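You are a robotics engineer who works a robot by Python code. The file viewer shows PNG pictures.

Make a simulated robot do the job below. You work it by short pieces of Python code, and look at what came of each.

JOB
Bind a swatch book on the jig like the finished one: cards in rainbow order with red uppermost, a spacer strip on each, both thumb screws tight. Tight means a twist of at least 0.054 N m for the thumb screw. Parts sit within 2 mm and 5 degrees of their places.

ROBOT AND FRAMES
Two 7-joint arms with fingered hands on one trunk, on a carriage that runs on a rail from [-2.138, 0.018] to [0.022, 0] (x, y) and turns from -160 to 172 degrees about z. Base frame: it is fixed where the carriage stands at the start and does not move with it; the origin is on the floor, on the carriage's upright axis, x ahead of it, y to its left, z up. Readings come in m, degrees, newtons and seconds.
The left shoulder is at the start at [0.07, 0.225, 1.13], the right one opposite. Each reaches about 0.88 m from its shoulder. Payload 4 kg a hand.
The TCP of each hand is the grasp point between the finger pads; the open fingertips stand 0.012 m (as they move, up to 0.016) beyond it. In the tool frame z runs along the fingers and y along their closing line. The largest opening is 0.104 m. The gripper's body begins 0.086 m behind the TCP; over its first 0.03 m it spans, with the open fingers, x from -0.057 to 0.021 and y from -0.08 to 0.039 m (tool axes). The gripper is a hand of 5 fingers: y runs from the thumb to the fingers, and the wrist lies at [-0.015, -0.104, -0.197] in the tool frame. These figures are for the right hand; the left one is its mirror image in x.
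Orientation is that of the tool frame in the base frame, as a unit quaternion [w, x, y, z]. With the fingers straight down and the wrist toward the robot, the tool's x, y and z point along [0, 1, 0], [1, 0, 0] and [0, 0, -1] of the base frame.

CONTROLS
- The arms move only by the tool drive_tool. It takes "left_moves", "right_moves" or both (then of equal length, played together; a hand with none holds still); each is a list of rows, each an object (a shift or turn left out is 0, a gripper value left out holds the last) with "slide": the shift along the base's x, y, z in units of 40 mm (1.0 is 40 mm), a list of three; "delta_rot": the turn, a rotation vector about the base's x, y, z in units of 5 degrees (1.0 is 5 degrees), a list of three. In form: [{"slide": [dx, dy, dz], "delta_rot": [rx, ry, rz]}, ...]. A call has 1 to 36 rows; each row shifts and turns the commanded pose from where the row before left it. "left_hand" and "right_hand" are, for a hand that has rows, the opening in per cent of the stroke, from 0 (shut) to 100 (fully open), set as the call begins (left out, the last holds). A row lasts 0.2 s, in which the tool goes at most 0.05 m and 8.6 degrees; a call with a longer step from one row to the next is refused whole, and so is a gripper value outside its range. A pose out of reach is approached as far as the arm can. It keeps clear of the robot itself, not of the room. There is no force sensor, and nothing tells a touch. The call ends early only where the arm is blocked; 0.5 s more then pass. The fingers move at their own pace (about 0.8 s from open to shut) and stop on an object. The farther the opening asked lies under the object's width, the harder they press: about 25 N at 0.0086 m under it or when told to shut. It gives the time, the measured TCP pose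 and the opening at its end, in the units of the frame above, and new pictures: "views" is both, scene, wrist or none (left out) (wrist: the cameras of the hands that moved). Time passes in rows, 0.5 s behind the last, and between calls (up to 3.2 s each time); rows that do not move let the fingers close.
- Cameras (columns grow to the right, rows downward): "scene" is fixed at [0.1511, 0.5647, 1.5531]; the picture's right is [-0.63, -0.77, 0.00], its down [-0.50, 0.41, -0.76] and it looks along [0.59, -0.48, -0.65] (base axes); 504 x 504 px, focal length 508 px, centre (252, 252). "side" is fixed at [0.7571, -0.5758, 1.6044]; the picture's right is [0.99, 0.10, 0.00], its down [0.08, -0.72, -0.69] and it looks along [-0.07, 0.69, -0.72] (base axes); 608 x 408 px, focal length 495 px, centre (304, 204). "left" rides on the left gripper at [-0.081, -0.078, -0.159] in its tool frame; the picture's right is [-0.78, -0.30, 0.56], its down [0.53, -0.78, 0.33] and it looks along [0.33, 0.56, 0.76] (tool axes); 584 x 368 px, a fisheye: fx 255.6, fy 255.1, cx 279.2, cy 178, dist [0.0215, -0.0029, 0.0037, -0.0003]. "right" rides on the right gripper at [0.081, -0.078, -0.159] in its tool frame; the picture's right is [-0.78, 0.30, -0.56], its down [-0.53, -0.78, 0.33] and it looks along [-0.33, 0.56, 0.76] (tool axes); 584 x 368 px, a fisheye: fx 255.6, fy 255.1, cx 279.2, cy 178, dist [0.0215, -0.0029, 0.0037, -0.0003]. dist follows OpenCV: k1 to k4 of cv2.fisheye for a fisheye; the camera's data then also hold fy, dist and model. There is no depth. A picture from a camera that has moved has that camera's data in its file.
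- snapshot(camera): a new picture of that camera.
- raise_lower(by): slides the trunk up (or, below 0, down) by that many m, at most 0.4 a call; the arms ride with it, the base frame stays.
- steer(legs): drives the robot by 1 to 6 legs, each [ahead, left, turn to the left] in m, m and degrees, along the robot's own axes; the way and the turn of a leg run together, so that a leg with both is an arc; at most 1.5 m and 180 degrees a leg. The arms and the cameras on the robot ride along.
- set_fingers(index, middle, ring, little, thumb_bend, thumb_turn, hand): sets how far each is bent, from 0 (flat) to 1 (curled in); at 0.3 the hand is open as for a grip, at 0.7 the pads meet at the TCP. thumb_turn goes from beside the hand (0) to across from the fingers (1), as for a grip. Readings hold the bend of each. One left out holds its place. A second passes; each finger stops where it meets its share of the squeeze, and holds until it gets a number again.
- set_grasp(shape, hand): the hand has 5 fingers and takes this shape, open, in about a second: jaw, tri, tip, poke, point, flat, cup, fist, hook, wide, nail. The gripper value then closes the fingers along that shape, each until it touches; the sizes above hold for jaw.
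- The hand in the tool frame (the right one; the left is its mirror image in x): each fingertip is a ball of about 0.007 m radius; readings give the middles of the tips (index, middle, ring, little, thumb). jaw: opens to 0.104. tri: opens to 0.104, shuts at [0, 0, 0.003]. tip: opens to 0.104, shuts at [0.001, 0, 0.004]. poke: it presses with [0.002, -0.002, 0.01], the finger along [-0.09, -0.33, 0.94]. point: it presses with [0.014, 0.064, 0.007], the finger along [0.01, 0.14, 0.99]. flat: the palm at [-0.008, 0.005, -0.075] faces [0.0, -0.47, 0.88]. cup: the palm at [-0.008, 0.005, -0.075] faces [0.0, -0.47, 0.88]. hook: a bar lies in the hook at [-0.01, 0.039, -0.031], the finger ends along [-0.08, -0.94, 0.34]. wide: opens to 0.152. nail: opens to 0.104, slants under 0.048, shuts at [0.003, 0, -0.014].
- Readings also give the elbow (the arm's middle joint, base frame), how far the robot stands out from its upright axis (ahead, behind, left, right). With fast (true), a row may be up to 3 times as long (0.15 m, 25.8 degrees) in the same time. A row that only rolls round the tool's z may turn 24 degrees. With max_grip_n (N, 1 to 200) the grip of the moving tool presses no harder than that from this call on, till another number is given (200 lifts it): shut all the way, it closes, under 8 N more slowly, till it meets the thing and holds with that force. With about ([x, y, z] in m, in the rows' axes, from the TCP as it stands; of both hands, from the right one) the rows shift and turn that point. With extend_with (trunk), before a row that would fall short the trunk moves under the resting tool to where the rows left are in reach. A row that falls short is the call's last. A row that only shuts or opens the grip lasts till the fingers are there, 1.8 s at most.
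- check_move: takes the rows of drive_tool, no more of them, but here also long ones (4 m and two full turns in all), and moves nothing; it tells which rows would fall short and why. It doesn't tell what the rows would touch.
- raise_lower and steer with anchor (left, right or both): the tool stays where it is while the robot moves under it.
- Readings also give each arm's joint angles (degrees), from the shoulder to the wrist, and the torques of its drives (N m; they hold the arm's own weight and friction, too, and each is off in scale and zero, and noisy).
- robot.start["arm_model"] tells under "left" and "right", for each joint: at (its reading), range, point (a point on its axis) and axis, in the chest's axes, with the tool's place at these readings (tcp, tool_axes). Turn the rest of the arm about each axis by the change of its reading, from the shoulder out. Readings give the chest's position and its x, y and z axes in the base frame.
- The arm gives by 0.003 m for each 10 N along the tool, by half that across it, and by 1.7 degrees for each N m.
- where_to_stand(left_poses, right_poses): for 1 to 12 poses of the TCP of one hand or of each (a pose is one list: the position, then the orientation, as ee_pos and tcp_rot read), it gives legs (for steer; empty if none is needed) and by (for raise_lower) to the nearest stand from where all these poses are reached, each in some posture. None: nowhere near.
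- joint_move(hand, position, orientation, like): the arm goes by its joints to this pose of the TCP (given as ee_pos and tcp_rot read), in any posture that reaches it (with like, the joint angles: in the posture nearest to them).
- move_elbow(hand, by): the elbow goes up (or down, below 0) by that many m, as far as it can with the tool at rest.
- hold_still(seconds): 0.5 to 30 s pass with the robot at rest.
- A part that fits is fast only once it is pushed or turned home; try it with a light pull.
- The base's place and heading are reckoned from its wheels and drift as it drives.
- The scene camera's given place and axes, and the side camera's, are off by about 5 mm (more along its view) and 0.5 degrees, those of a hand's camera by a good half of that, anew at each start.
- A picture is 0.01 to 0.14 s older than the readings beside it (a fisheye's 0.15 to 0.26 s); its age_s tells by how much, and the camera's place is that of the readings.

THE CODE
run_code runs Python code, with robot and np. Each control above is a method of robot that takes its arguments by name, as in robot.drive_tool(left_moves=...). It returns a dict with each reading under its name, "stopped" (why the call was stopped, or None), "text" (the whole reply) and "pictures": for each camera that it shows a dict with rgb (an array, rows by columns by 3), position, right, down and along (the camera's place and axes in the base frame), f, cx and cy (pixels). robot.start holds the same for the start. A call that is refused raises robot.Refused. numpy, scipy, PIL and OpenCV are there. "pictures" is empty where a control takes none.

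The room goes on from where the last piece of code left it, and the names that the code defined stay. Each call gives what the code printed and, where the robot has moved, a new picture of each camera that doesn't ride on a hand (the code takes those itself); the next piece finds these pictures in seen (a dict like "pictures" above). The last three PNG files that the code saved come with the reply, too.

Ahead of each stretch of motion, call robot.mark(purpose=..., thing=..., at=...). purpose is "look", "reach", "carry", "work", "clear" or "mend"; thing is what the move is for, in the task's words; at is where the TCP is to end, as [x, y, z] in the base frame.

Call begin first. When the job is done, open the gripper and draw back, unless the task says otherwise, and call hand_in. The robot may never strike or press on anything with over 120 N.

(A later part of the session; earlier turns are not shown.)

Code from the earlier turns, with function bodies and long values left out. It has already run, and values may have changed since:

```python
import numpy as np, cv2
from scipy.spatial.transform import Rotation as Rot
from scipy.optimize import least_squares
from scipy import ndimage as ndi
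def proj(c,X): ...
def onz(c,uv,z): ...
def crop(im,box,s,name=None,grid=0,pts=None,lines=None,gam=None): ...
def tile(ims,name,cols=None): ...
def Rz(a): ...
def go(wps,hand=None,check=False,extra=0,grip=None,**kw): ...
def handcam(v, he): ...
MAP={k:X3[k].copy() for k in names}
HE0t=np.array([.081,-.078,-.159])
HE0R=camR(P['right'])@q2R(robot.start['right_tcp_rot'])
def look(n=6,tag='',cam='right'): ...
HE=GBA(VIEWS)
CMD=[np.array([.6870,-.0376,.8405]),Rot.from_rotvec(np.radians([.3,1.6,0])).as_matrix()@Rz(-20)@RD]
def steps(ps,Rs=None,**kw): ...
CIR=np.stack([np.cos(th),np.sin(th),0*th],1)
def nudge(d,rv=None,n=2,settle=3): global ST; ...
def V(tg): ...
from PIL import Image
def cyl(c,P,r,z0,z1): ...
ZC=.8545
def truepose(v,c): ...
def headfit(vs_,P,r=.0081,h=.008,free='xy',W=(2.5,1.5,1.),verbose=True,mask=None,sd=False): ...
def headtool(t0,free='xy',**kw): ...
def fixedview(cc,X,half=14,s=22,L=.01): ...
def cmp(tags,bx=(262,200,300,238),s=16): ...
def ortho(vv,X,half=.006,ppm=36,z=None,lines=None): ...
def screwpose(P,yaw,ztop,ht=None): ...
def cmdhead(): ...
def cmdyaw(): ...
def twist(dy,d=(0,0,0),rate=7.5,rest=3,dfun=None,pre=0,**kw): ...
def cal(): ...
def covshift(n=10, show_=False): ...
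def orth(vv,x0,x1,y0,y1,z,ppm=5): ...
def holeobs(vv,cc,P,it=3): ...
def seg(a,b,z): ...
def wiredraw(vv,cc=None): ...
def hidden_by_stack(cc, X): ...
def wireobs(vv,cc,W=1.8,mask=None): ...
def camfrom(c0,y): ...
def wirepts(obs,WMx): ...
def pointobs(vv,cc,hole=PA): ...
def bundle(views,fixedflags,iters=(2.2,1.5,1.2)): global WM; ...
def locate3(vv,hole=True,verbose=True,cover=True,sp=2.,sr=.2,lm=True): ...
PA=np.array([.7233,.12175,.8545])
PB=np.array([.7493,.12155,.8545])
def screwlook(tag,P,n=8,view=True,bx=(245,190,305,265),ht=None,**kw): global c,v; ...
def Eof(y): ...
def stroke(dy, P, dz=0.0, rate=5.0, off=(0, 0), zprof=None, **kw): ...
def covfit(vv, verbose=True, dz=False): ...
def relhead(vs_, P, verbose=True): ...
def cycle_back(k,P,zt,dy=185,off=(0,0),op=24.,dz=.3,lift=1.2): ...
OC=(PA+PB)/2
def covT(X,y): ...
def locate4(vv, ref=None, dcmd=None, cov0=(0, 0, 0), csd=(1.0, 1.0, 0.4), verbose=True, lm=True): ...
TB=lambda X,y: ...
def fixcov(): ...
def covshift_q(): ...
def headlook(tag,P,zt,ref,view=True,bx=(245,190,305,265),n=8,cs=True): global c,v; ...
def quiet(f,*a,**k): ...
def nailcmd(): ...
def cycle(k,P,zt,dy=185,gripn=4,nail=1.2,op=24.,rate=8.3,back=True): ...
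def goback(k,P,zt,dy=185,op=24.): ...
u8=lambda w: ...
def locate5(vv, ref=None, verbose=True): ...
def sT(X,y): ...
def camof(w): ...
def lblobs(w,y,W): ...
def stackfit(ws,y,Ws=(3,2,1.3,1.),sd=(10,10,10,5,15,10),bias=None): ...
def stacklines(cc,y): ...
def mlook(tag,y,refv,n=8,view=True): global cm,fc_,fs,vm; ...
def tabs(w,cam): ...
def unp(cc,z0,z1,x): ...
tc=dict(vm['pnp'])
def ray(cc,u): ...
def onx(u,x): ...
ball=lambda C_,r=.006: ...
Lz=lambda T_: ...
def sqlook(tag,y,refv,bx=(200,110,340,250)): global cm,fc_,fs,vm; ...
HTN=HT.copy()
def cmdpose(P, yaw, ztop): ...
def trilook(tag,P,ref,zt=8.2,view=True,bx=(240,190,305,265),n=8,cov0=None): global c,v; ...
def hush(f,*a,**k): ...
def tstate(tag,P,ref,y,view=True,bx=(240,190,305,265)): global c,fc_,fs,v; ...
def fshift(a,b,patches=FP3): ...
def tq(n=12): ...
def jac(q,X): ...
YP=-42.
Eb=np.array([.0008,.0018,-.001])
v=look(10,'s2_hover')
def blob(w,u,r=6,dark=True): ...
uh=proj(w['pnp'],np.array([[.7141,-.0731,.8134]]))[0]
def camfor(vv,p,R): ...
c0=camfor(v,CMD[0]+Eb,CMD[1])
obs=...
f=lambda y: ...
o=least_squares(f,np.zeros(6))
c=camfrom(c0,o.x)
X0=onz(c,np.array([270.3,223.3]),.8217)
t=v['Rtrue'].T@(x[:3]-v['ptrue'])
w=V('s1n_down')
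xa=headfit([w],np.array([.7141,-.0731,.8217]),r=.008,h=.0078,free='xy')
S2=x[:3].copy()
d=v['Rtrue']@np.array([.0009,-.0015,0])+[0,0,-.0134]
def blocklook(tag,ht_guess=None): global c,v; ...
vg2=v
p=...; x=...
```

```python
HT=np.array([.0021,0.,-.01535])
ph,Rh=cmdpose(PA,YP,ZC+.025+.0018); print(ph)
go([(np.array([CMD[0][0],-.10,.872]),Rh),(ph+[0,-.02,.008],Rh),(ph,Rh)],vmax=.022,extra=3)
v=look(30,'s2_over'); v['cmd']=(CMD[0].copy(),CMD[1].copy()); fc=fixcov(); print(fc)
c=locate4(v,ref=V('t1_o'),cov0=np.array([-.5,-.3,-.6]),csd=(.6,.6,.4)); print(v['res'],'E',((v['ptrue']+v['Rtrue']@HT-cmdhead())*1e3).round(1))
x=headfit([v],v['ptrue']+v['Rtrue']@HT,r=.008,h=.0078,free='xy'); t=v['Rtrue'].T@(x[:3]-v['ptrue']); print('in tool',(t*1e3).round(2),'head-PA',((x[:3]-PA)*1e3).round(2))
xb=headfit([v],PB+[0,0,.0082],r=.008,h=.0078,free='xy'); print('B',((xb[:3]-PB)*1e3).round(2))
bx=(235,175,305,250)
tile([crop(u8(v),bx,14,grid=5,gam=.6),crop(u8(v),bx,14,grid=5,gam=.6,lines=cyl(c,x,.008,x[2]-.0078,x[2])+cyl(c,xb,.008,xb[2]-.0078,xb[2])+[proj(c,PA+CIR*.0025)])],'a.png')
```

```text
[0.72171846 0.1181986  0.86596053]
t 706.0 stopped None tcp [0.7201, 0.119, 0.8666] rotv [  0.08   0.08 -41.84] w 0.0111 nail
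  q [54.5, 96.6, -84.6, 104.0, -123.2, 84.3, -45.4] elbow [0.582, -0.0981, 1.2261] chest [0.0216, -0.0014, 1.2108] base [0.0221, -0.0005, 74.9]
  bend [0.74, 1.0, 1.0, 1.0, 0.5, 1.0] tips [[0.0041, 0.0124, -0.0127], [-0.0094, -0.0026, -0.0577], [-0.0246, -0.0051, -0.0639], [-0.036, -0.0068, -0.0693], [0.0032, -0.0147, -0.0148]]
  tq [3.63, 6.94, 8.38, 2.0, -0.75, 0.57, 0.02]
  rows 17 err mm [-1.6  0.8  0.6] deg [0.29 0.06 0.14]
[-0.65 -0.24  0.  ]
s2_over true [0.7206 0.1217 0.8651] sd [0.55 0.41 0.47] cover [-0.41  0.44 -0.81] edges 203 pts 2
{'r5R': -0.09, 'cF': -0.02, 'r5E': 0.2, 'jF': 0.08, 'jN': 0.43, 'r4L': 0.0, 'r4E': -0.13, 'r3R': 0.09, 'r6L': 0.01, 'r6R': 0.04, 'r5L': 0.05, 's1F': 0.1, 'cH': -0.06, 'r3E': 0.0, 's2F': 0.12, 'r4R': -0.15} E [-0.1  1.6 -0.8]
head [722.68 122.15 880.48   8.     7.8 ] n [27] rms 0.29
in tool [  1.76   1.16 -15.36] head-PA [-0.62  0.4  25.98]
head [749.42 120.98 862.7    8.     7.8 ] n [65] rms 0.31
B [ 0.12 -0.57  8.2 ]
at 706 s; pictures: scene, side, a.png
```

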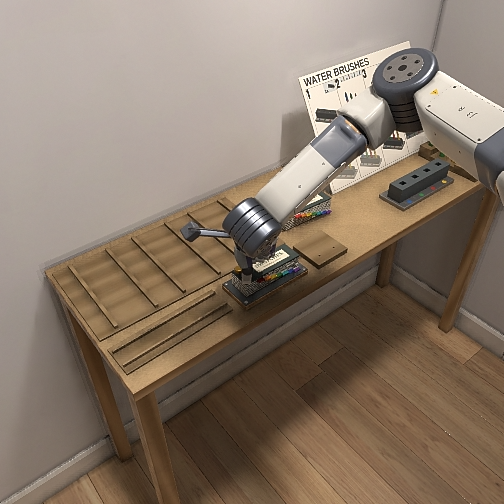

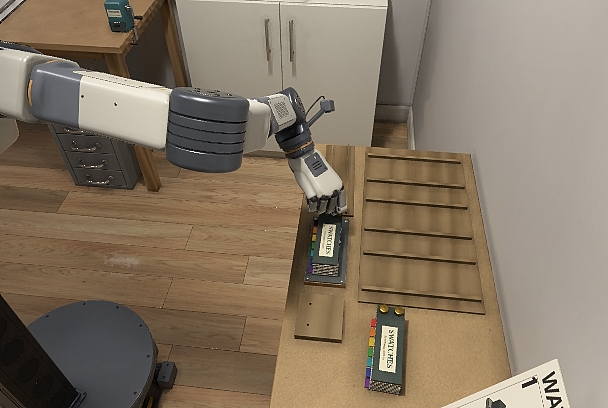

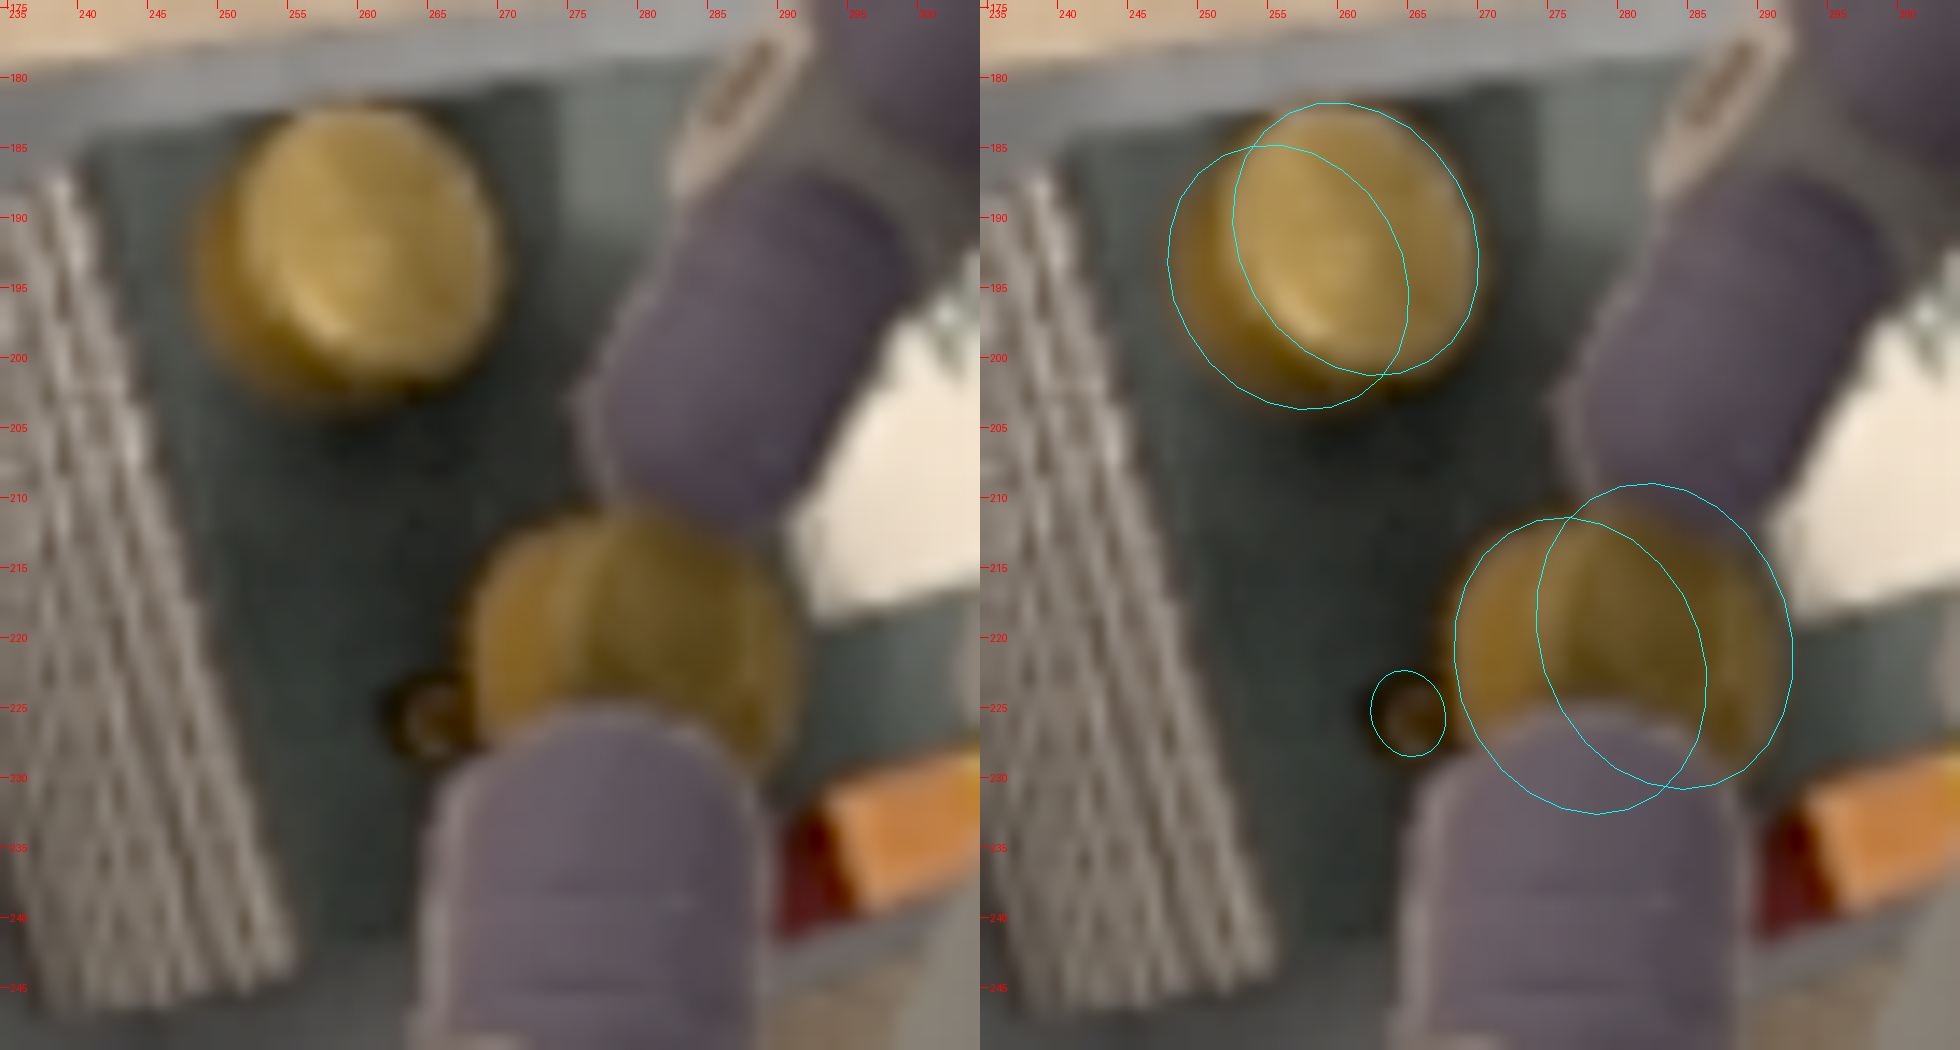

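```python
from scipy.spatial import ConvexHull
def headpts(x,shape):
    # x: top centre (3, m) and lean (2, rad: top relative to bottom, in the frame's x,y); up is the axis of the frame
    r,h,ft,fb=shape; a=np.linspace(0,2*np.pi,72,endpoint=False); prof=[(r-ft+ft*np.sin(t),-ft+ft*np.cos(t)) for t in np.linspace(0,np.pi/2,5)]+[(r-fb+fb*np.cos(t),-h+fb-fb*np.sin(t)) for t in np.linspace(0,np.pi/2,3)]
    return np.concatenate([np.c_[rr*np.cos(a),rr*np.sin(a),np.full(len(a),zz)] for rr,zz in prof])/1e3
def leanR(l): return Rot.from_rotvec([-l[1],l[0],0]).as_matrix()
def support(cc,X,l,shape,ang):
    u=proj(cc,headpts(None,shape)@leanR(l).T+X); n=np.c_[np.cos(ang),np.sin(ang)]; s=u@n.T; k=s.argmax(0); return s.max(0),u[k],n
def sobs(w,cc,X,l,shape,rngs,W=1.6):
    lum=w.setdefault('lum',ndi.spline_filter(w['f32'].mean(2).astype(float))); out=[]
    for a0,a1,pol in rngs:
        ang=np.radians(np.arange(a0,a1+1,6.)); s,u,n=support(cc,X,l,shape,ang); t=n[:,::-1]*[1,-1]; q=np.arange(-W-.5,W+.51,.1)
        I=sum(ndi.map_coordinates(lum,np.moveaxis((u[:,None]+n[:,None]*q[None,:,None]+o*t[:,None])[...,::-1],-1,0),order=3,prefilter=False) for o in (-.6,0,.6))/3
        g=pol*ndi.gaussian_filter1d(np.gradient(I,.1,axis=1),3,axis=1,mode='nearest')[:,5:-5]; j=g.argmax(1); ok=(j>0)&(j<g.shape[1]-1)&(g.max(1)>4)
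        out+=[(ang[i],s[i]+q[5:-5][j[i]]) for i in np.where(ok)[0]]
    return np.array(out)
def sfit(items,X,l,shape,free,verbose=True):
    # items: (view, camera, angle ranges)
    z=np.r_[X*1e3,np.degrees(l),shape]; idx=['xyzabrhtf'.index(k) for k in free]; z0=z.copy()
    for W in (2.2,1.5,1.2):
        ob=[sobs(w,cc,z[:3]/1e3,np.radians(z[3:5]),z[5:],rg,W) for w,cc,rg in items]
        def f(y):
            zz=z.copy(); zz[idx]=y
            return np.concatenate([(support(cc,zz[:3]/1e3,np.radians(zz[3:5]),zz[5:],o[:,0])[0]-o[:,1])/.25 for (w,cc,rg),o in zip(items,ob)]+[(zz-z0)/[5,5,1,15,15,1,1,1,1]])
        o=least_squares(f,z[idx],loss='soft_l1',x_scale=1.,diff_step=None); z[idx]=o.x
    sd=np.sqrt(np.diag(np.linalg.inv(o.jac.T@o.jac)))
    if verbose: print(z.round(2),'sd',sd.round(2),'n',[len(a) for a in ob],'rms px %.2f'%(np.sqrt(np.mean(o.fun[:-9]**2))*.25))
    return z
def sdraw(cc,z):
    X,l,sh=z[:3]/1e3,np.radians(z[3:5]),z[5:]; s,u,n=support(cc,X,l,sh,np.linspace(0,2*np.pi,90)); top=proj(cc,(CIR*(sh[0]-sh[2]*.5)/1e3-[0,0,sh[2]*.13/1e3])@leanR(l).T+X); return [u,top]
vo=v; SH=np.array([8,7.8,1.2,.3])
zB=sfit([(vo,c,[(0,354,-1)])],xb[:3],[0,0],SH,'xyrhtf')
w=V('t1_o'); zB2=sfit([(w,w['pnp'],[(-190,60,-1)])],PB+[-.0004,-.0009,.0082],[0,0],SH,'xyrhtf')
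zB3=sfit([(vo,c,[(0,354,-1)])],xb[:3],[0,0],zB[5:],'xyab')
bx=(240,178,300,240)
tile([crop(u8(vo),bx,15,grid=5,gam=.6,lines=sdraw(c,zB)),crop(u8(V('s2_lift')),bx,15,grid=5,gam=.6)],'a.png')
```

```text
[749.32 120.61 862.7    0.     0.     8.     8.39   1.1    0.43] sd [0.12 0.4  0.1  0.8  0.85 0.81] n [43] rms px 0.19
[748.98 120.39 862.7    0.     0.     8.48   7.87   1.58   0.22] sd [0.07 0.42 0.12 0.74 0.91 0.78] n [42] rms px 0.15
[749.1  120.65 862.7   -2.88  -0.09   8.     8.39   1.1    0.43] sd [0.13 0.3  1.46 3.47] n [43] rms px 0.15
at 706 s; pictures: a.png
```

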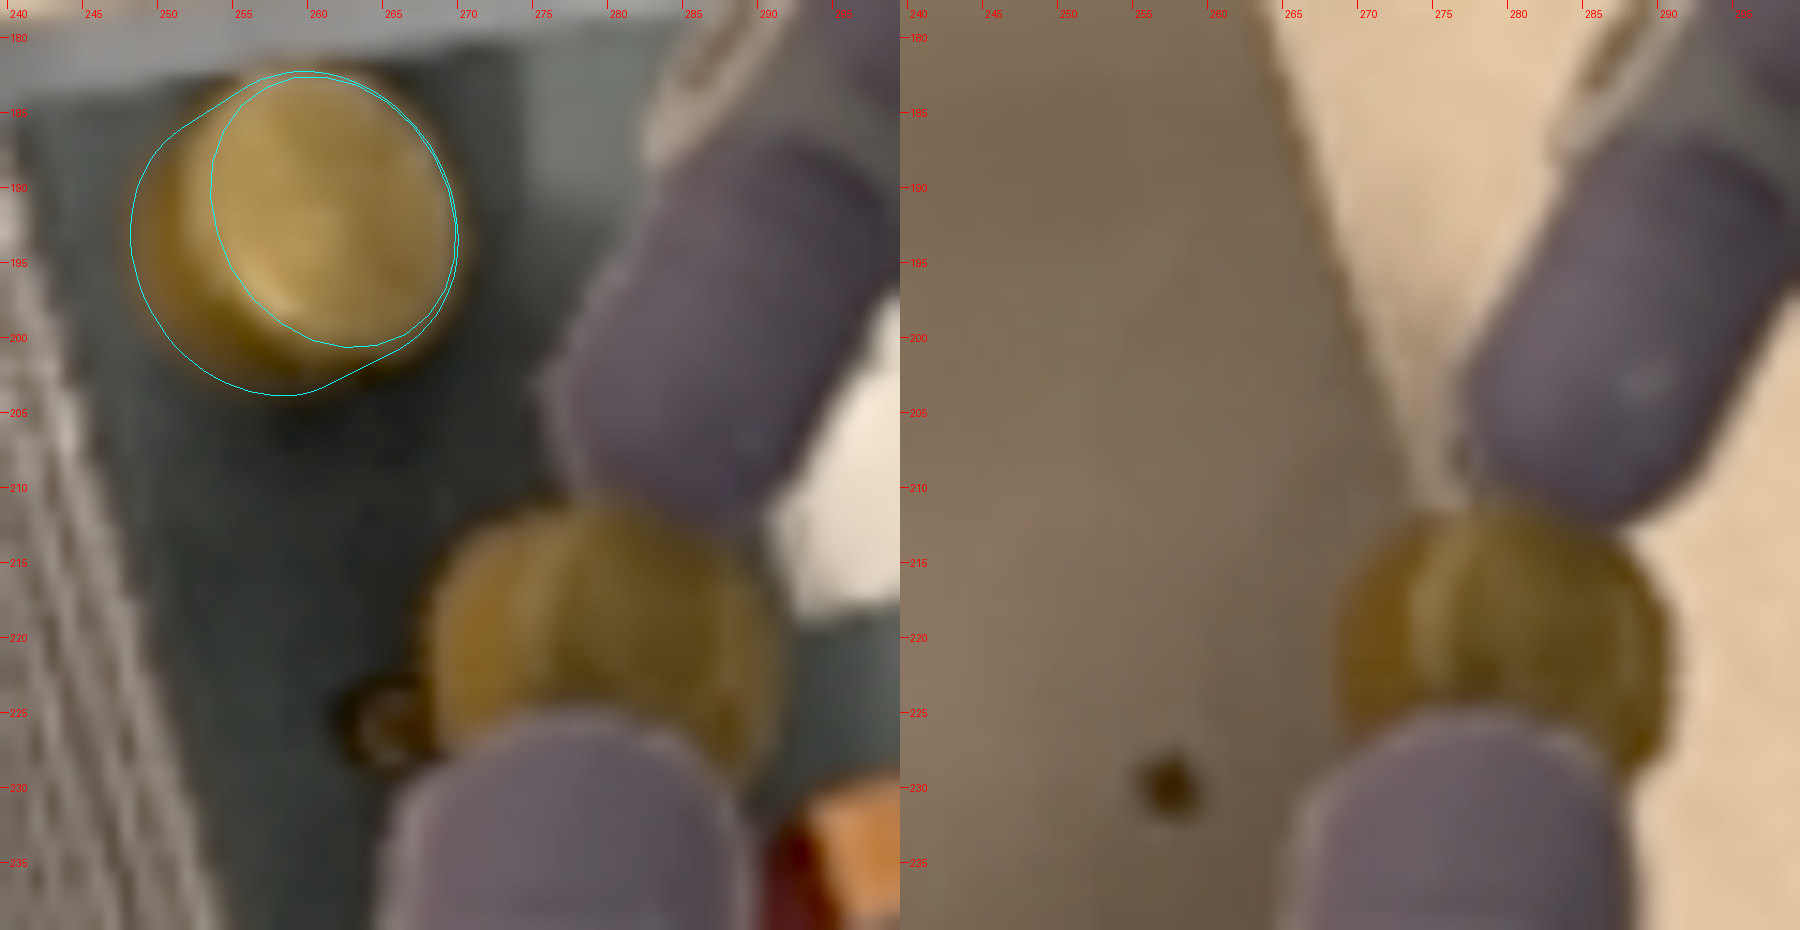

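```python
UP=np.diag([1.,-1,-1]); tu=dict(tc); tu['t']=UP@tc['t']; tu['R']=tc['R']@UP
SH=np.array([8.15,8.05,1.4,.3])
def inhand(items,X0=(.002,0,.0150),free='xyab',l=(0,0)): return sfit([(w,tu,rg) for w,rg in items],np.array(X0),np.radians(l),SH,free)
print('screw 2'); 
for z0 in (.0143,.0153):
    zz=inhand([(vo,[(-192,-96,-1),(-30,30,-1)]),(V('s2_lift'),[(-192,-102,1),(-48,36,1)])],(.002,0,z0))
print('upright'); zu=inhand([(vo,[(-192,-96,-1),(-30,30,-1)]),(V('s2_lift'),[(-192,-102,1),(-48,36,1)])],(.002,0,.0148),'xy')
print('first screw'); 
z1=inhand([(V('s1_near2'),[(-192,-110,-1),(10,36,-1)]),(V('s1n_up'),[(-48,36,1)])],(.003,-.001,.0153))
z1b=inhand([(V('s1_t135'),[(-204,-102,-1),(-36,36,-1)])],(.003,-.001,.0153))
z1c=inhand([(V('s1_u90'),[(-204,-102,-1),(-36,36,-1)])],(.003,-.001,.0153))
z1d=inhand([(V('s2_down'),[(-130,-40,-1),(-36,60,-1),(100,210,1)])],(.002,-.002,.0148))
bx=(260,200,298,238)
tile([crop(u8(w),bx,16,grid=5,gam=.6,lines=sdraw(tu,z)) for w,z in ((vo,zz),(V('s2_lift'),zz),(vo,zu),(V('s1_near2'),z1),(V('s1_u90'),z1c),(V('s2_down'),z1d))],'a.png',cols=3)
```

```text
screw 2
[ 0.76 -1.58 14.3  -4.36 -5.73  8.15  8.05  1.4   0.3 ] sd [0.15 0.34 1.52 2.96] n [25, 29] rms px 0.25
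[ 1.17 -0.95 15.3  -5.55 -5.29  8.15  8.05  1.4   0.3 ] sd [0.14 0.34 1.45 2.95] n [25, 28] rms px 0.25
upright
[ 1.36 -0.64 14.8   0.    0.    8.15  8.05  1.4   0.3 ] sd [0.05 0.09] n [26, 29] rms px 0.31
first screw
[ 2.46 -1.12 15.3  -0.89  1.89  8.15  8.05  1.4   0.3 ] sd [0.23 0.47 2.51 4.28] n [16, 13] rms px 0.15
[ 2.6   0.02 15.3   1.34  6.59  8.15  8.05  1.4   0.3 ] sd [0.34 0.47 3.81 4.37] n [29] rms px 0.27
[ 4.17  0.36 15.3   0.38  4.8   8.15  8.05  1.4   0.3 ] sd [0.32 0.5  3.43 4.65] n [28] rms px 0.22
[ 1.84 -2.93 14.8   3.65 -0.43  8.15  8.05  1.4   0.3 ] sd [0.2  0.21 2.55 2.51] n [41] rms px 0.20
at 706 s; pictures: a.png
```

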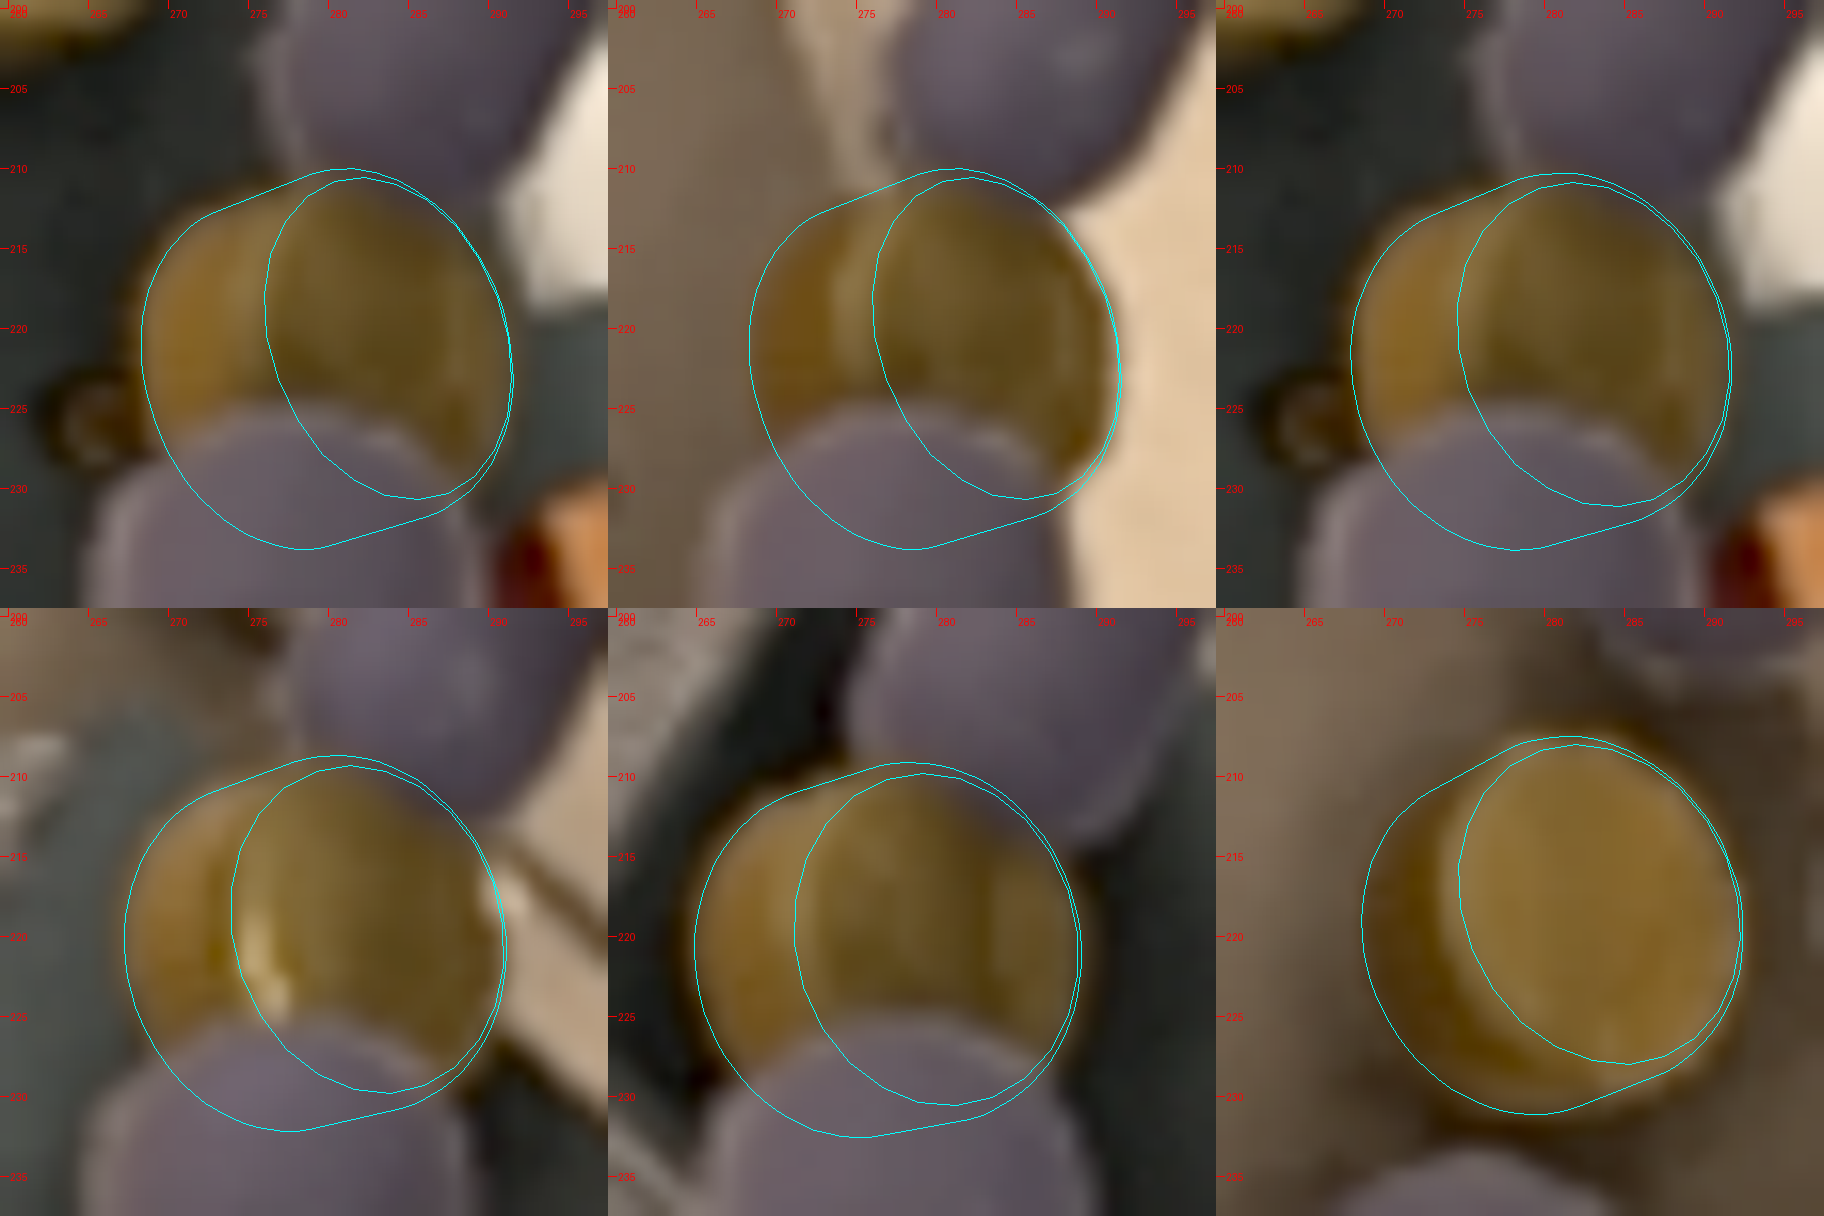

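```python
def topview(w,P,half=.007,n=560,z=ZC,lo=None,hi=None,ch=None,marks=()):
    cc=w['pnp']; s=np.linspace(half,-half,n); X,Y=np.meshgrid(s,s,indexing='ij'); u=proj(cc,np.stack([P[0]+X.ravel(),P[1]+Y.ravel(),np.full(X.size,z)],1))
    im=np.stack([ndi.map_coordinates(w['f32'][...,k],[u[:,1],u[:,0]],order=3).reshape(n,n) for k in range(3)],-1)
    m=(np.hypot(X,Y)<.0035); a,b=np.percentile(im[m],[1,97]); im=np.clip((im-a)/(b-a),0,1)**.8*255; im=np.ascontiguousarray(im.astype(np.uint8))
    k=n/(2*half)
    for (dx,dy,r) in marks: cv2.circle(im,(int(n/2-dy*k/1e3),int(n/2-dx*k/1e3)),int(r*k/1e3),(0,255,255),1)
    for i in range(-6,7): cv2.line(im,(int(n/2-i*k/1e3),0),(int(n/2-i*k/1e3),12 if i else 30),(255,0,0),1); cv2.line(im,(0,int(n/2-i*k/1e3)),(12 if i else 30,int(n/2-i*k/1e3)),(255,0,0),1)
    return im
ims=[topview(w,PA,marks=[(0,0,2.5)]) for w in (vo,V('t1_b2'),V('t1_down'),V('s1_over'),V('sq_3'),V('s1_8_r'))]
Image.fromarray(np.vstack([np.hstack(ims[:3]),np.hstack(ims[3:])])).save('a.png')
```

```text
at 706 s; pictures: a.png
```

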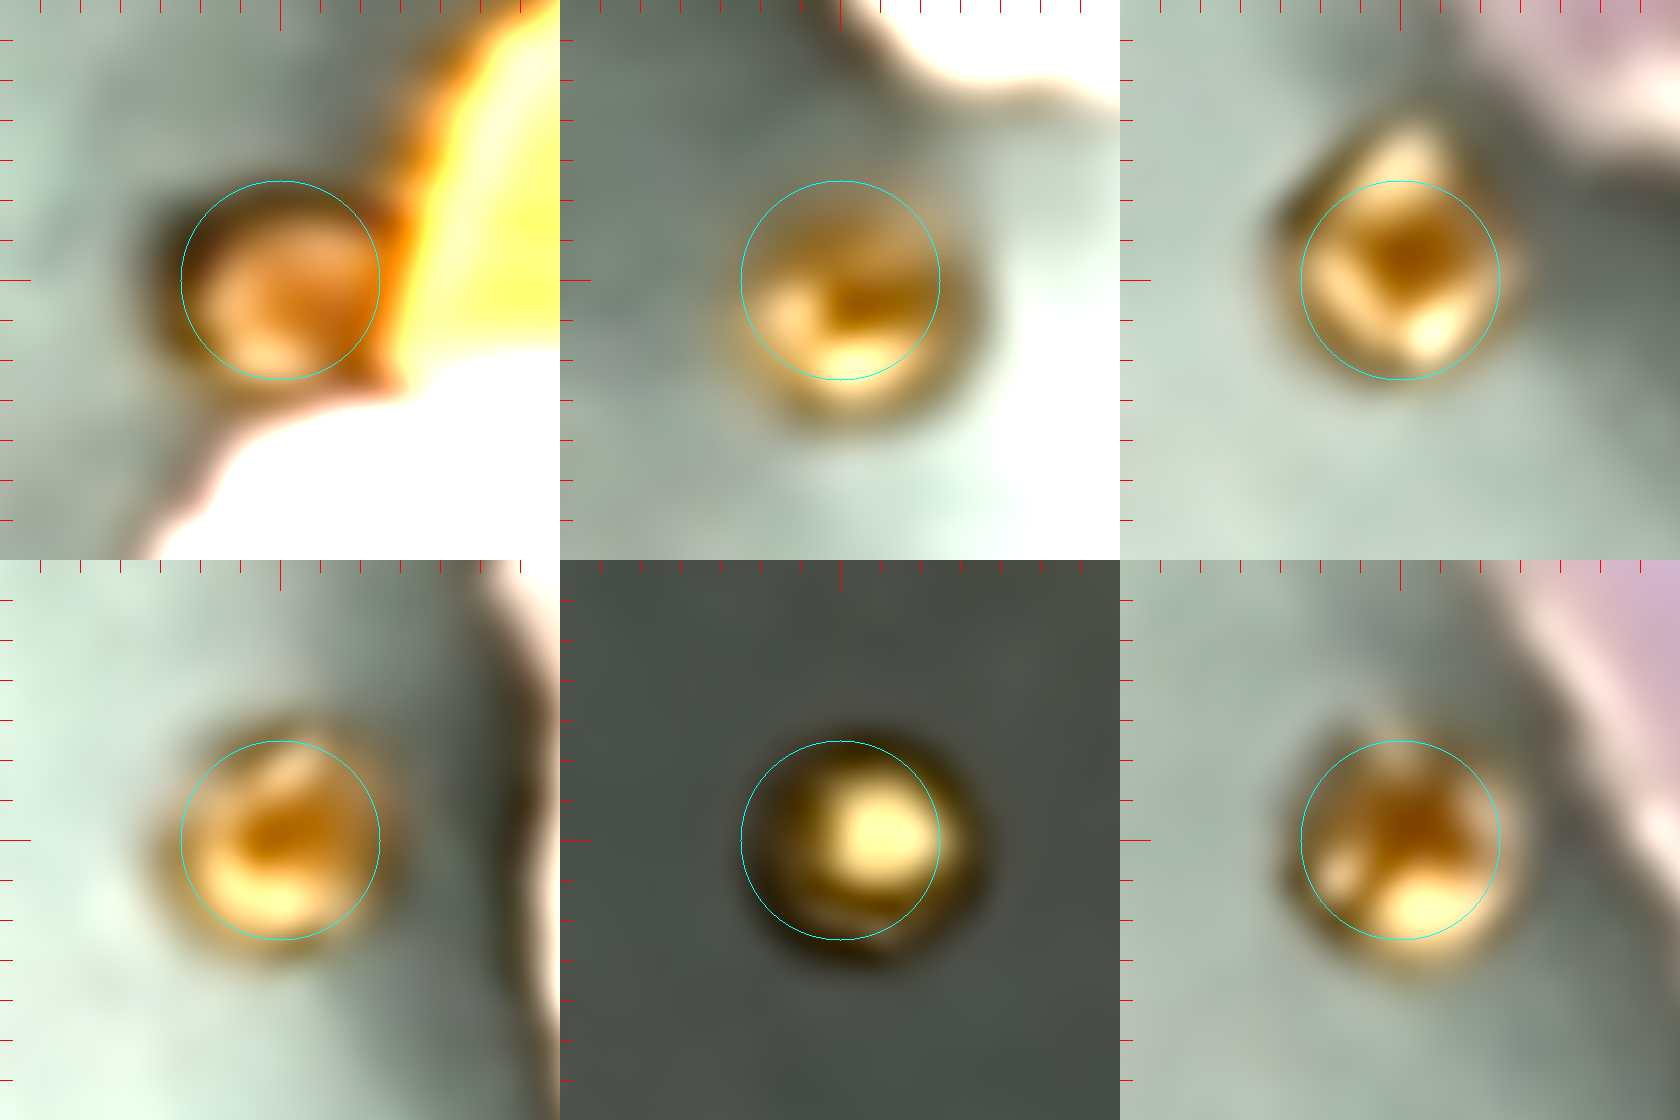

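```python
HT=np.array([.0018,.0005,-.0151]); PA2=PA+[-.0005,-.00035,0]
FEAT={'B':(PB+[0,0,.006],9),'corner':(np.array([.7119,.132,ZC]),7),'cornerF':(np.array([.7607,.1325,ZC]),7)}
def postnow(w,ref):
    # post A carried along with the cover and head B, from view ref to view w
    a=covT(np.array([OC+(PA2-OC-np.r_[ref['cov'][:2],0]/1e3)@Rz(ref['cov'][2])]),w['cov'])[0]
    xb0=headfit([ref],PB+[0,0,.0082],r=.008,h=.0078,free='xy',verbose=False); xb1=headfit([w],PB+[0,0,.0082],r=.008,h=.0078,free='xy',verbose=False)
    return a,PA2+xb1[:3]-xb0[:3]
def s2look(tag,ref,view=True,n=14,bx=(240,180,305,245)):
    global v,c
    v=look(n,tag); v['cmd']=(CMD[0].copy(),CMD[1].copy()); fc=fixcov()
    c=locate4(v,ref=ref,cov0=ref['cov'][:3],csd=(.5,.5,.3),verbose=False); X=v['ptrue']+v['Rtrue']@HT
    a,b=postnow(v,vo); v['post']=(a+b)/2
    x=headfit([v],X,r=.008,h=.0078,free='xy',verbose=False); t=v['Rtrue'].T@(x[:3]-v['ptrue'])
    print(tag,'yaw %.1f'%cmdyaw(),'axis-post',((X-v['post'])*1e3).round(2),'post by cover',((a-PA2)*1e3)[:2].round(2),'by B',((b-PA2)*1e3)[:2].round(2),'E',((X-cmdhead())*1e3).round(1),'in tool',(t*1e3).round(1),'w',ST['right_width'],'cover',v['cov'][:3].round(2),'fixed',None if fc is None else fc[:2].round(2),'tq',ST['right_joint torques'])
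    if view: tile([crop(u8(ref),bx,14,grid=5,gam=.6),crop(u8(v),bx,14,grid=5,gam=.6,lines=[proj(c,v['post']+CIR*.0025),proj(c,X-[0,0,.0133]+CIR*.0015)])],'a.png')
    return X
X=vo['ptrue']+vo['Rtrue']@HT; d=PA2+[0,0,.0143]-X; print((d*1e3).round(2))
p=CMD[0].copy(); quiet(steps,[p+d*[a,a,s] for a,s in ((.7,.15),(1,.42),(1,.7),(1,.9),(1,1),(1,1),(1,1))])
X=s2look('s2_near',vo)
```

```text
[  0.59  -1.23 -11.42]
s2_near yaw -42.0 axis-post [ 0.45 -1.89 14.82] post by cover [0.14 0.03] by B [0.58 0.1 ] E [ 0.7 -0.2 -0.3] in tool [  1.5   0.8 -15.1] w 0.0118 cover [-0.27  0.44 -0.96] fixed None tq [2.26, 5.7, 7.68, 2.35, -0.35, 0.4, -0.16]
at 708 s; pictures: scene, side, a.png
```

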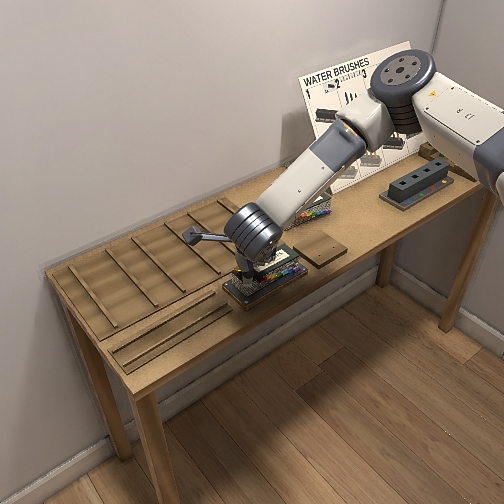

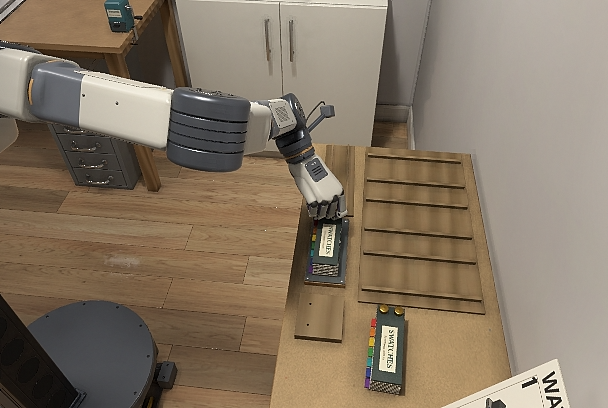

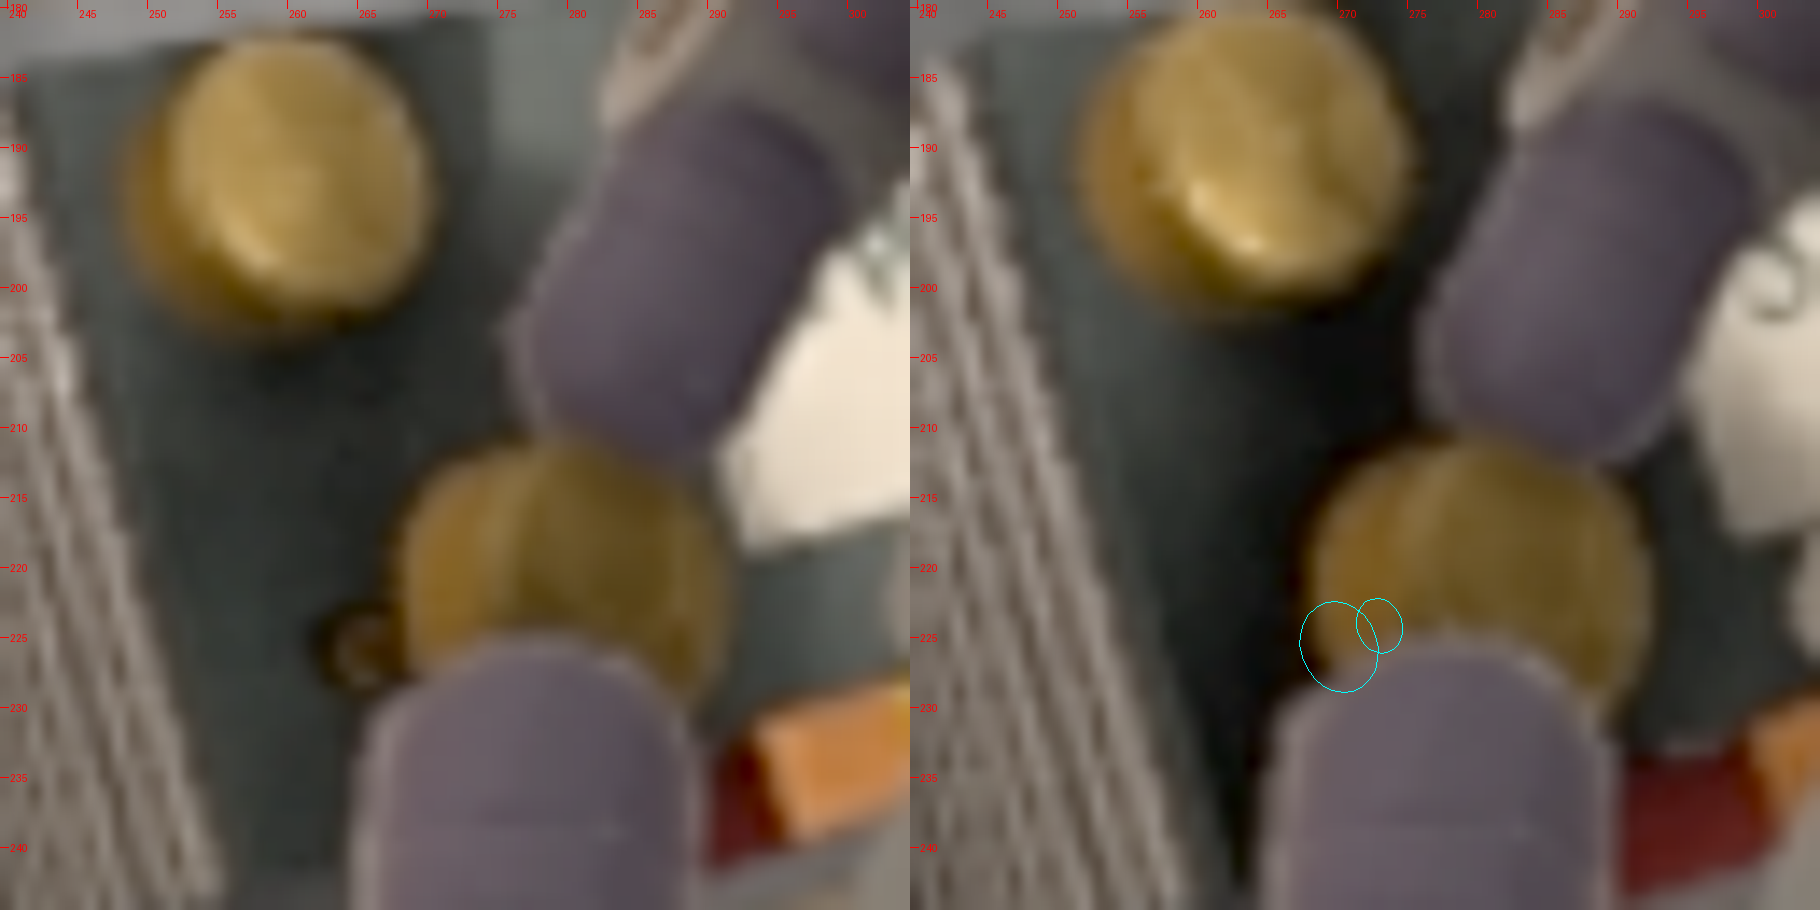

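```python
vn=v; LS=.0135
def oncontact(w):
    # the screw's axis if its tip stands on the post's plane: slide the head along the line of sight to that height
    X=w['ptrue']+w['Rtrue']@HT; d=X-w['pnp']['t']; return w['pnp']['t']+d*(ZC+LS-w['pnp']['t'][2])/d[2]
Xc=oncontact(vn); print(((Xc-vn['post'])*1e3).round(2)); HTc=vn['Rtrue'].T@(Xc-vn['ptrue']); print('HT by contact',(HTc*1e3).round(2))
HT=(HTc+HT)/2*0+HTc
d=np.r_[(vn['post']-Xc)[:2]*.85,.0026]; p=CMD[0].copy(); print((d*1e3).round(2))
quiet(steps,[p+d*[a,a,s] for a,s in ((0,.7),(.2,1),(.7,1),(1,1),(1,1),(1,1),(1,1))])
X=s2look('s2_near2',vn)
```

```text
[ 0.49 -2.88 13.5 ]
HT by contact [  1.08   1.2  -13.79]
[-0.42  2.45  2.6 ]
s2_near2 yaw -42.0 axis-post [ 0.83  0.85 15.47] post by cover [0.14 0.2 ] by B [-0.11  0.04] E [ 1.2  1.1 -1. ] in tool [  0.9   1.3 -13.8] w 0.0117 cover [-0.27  0.6  -1.01] fixed [-0.67 -0.27] tq [3.79, 6.5, 8.33, 1.95, -0.7, 0.49, -0.02]
at 709 s; pictures: scene, side, a.png
```

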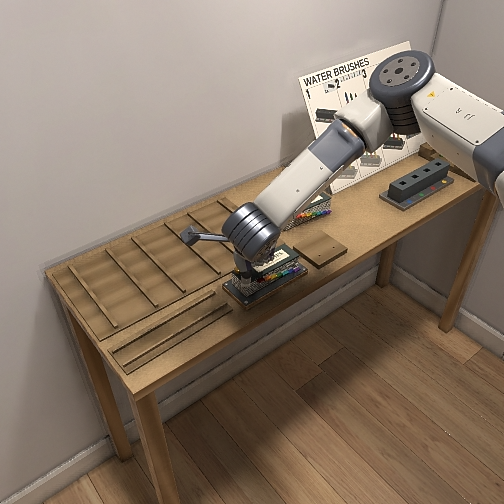

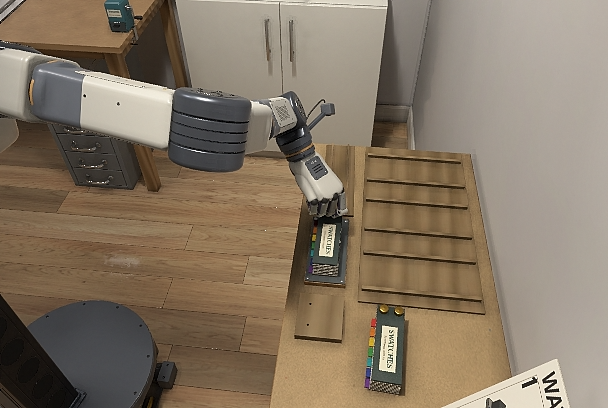

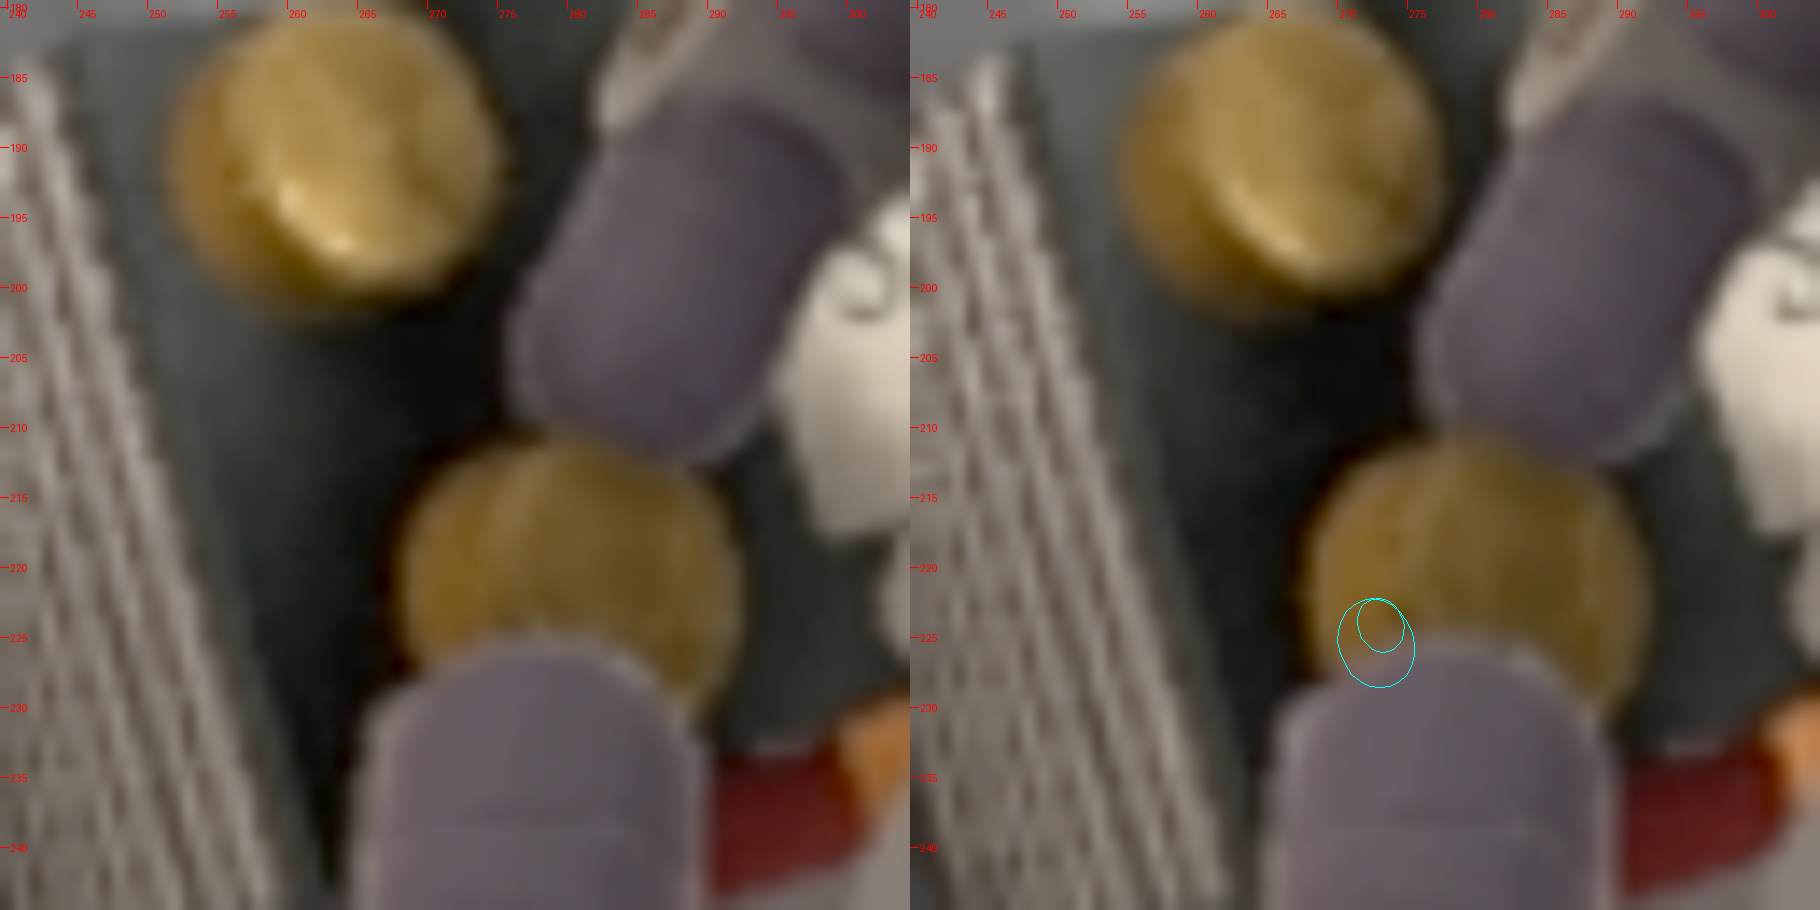

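```python
vn2=v; d=np.array([-.0005,-.0001,-.0022]); p=CMD[0].copy()
quiet(steps,[p+d*[a,a,s] for a,s in ((.7,.2),(1,.5),(1,.8),(1,1),(1,1),(1,1))])
X=s2look('s2_in1',vn2)
```

```text
s2_in1 yaw -42.0 axis-post [ 0.83  0.74 13.68] post by cover [0.09 0.22] by B [-0.01  0.07] E [ 1.7  1.1 -0.5] in tool [  0.9   1.2 -13.8] w 0.0117 cover [-0.32  0.6  -1.08] fixed [-0.67 -0.28] tq [3.11, 6.67, 7.95, 1.85, -0.61, 0.63, -0.02]
at 710 s; pictures: scene, side, a.png
```

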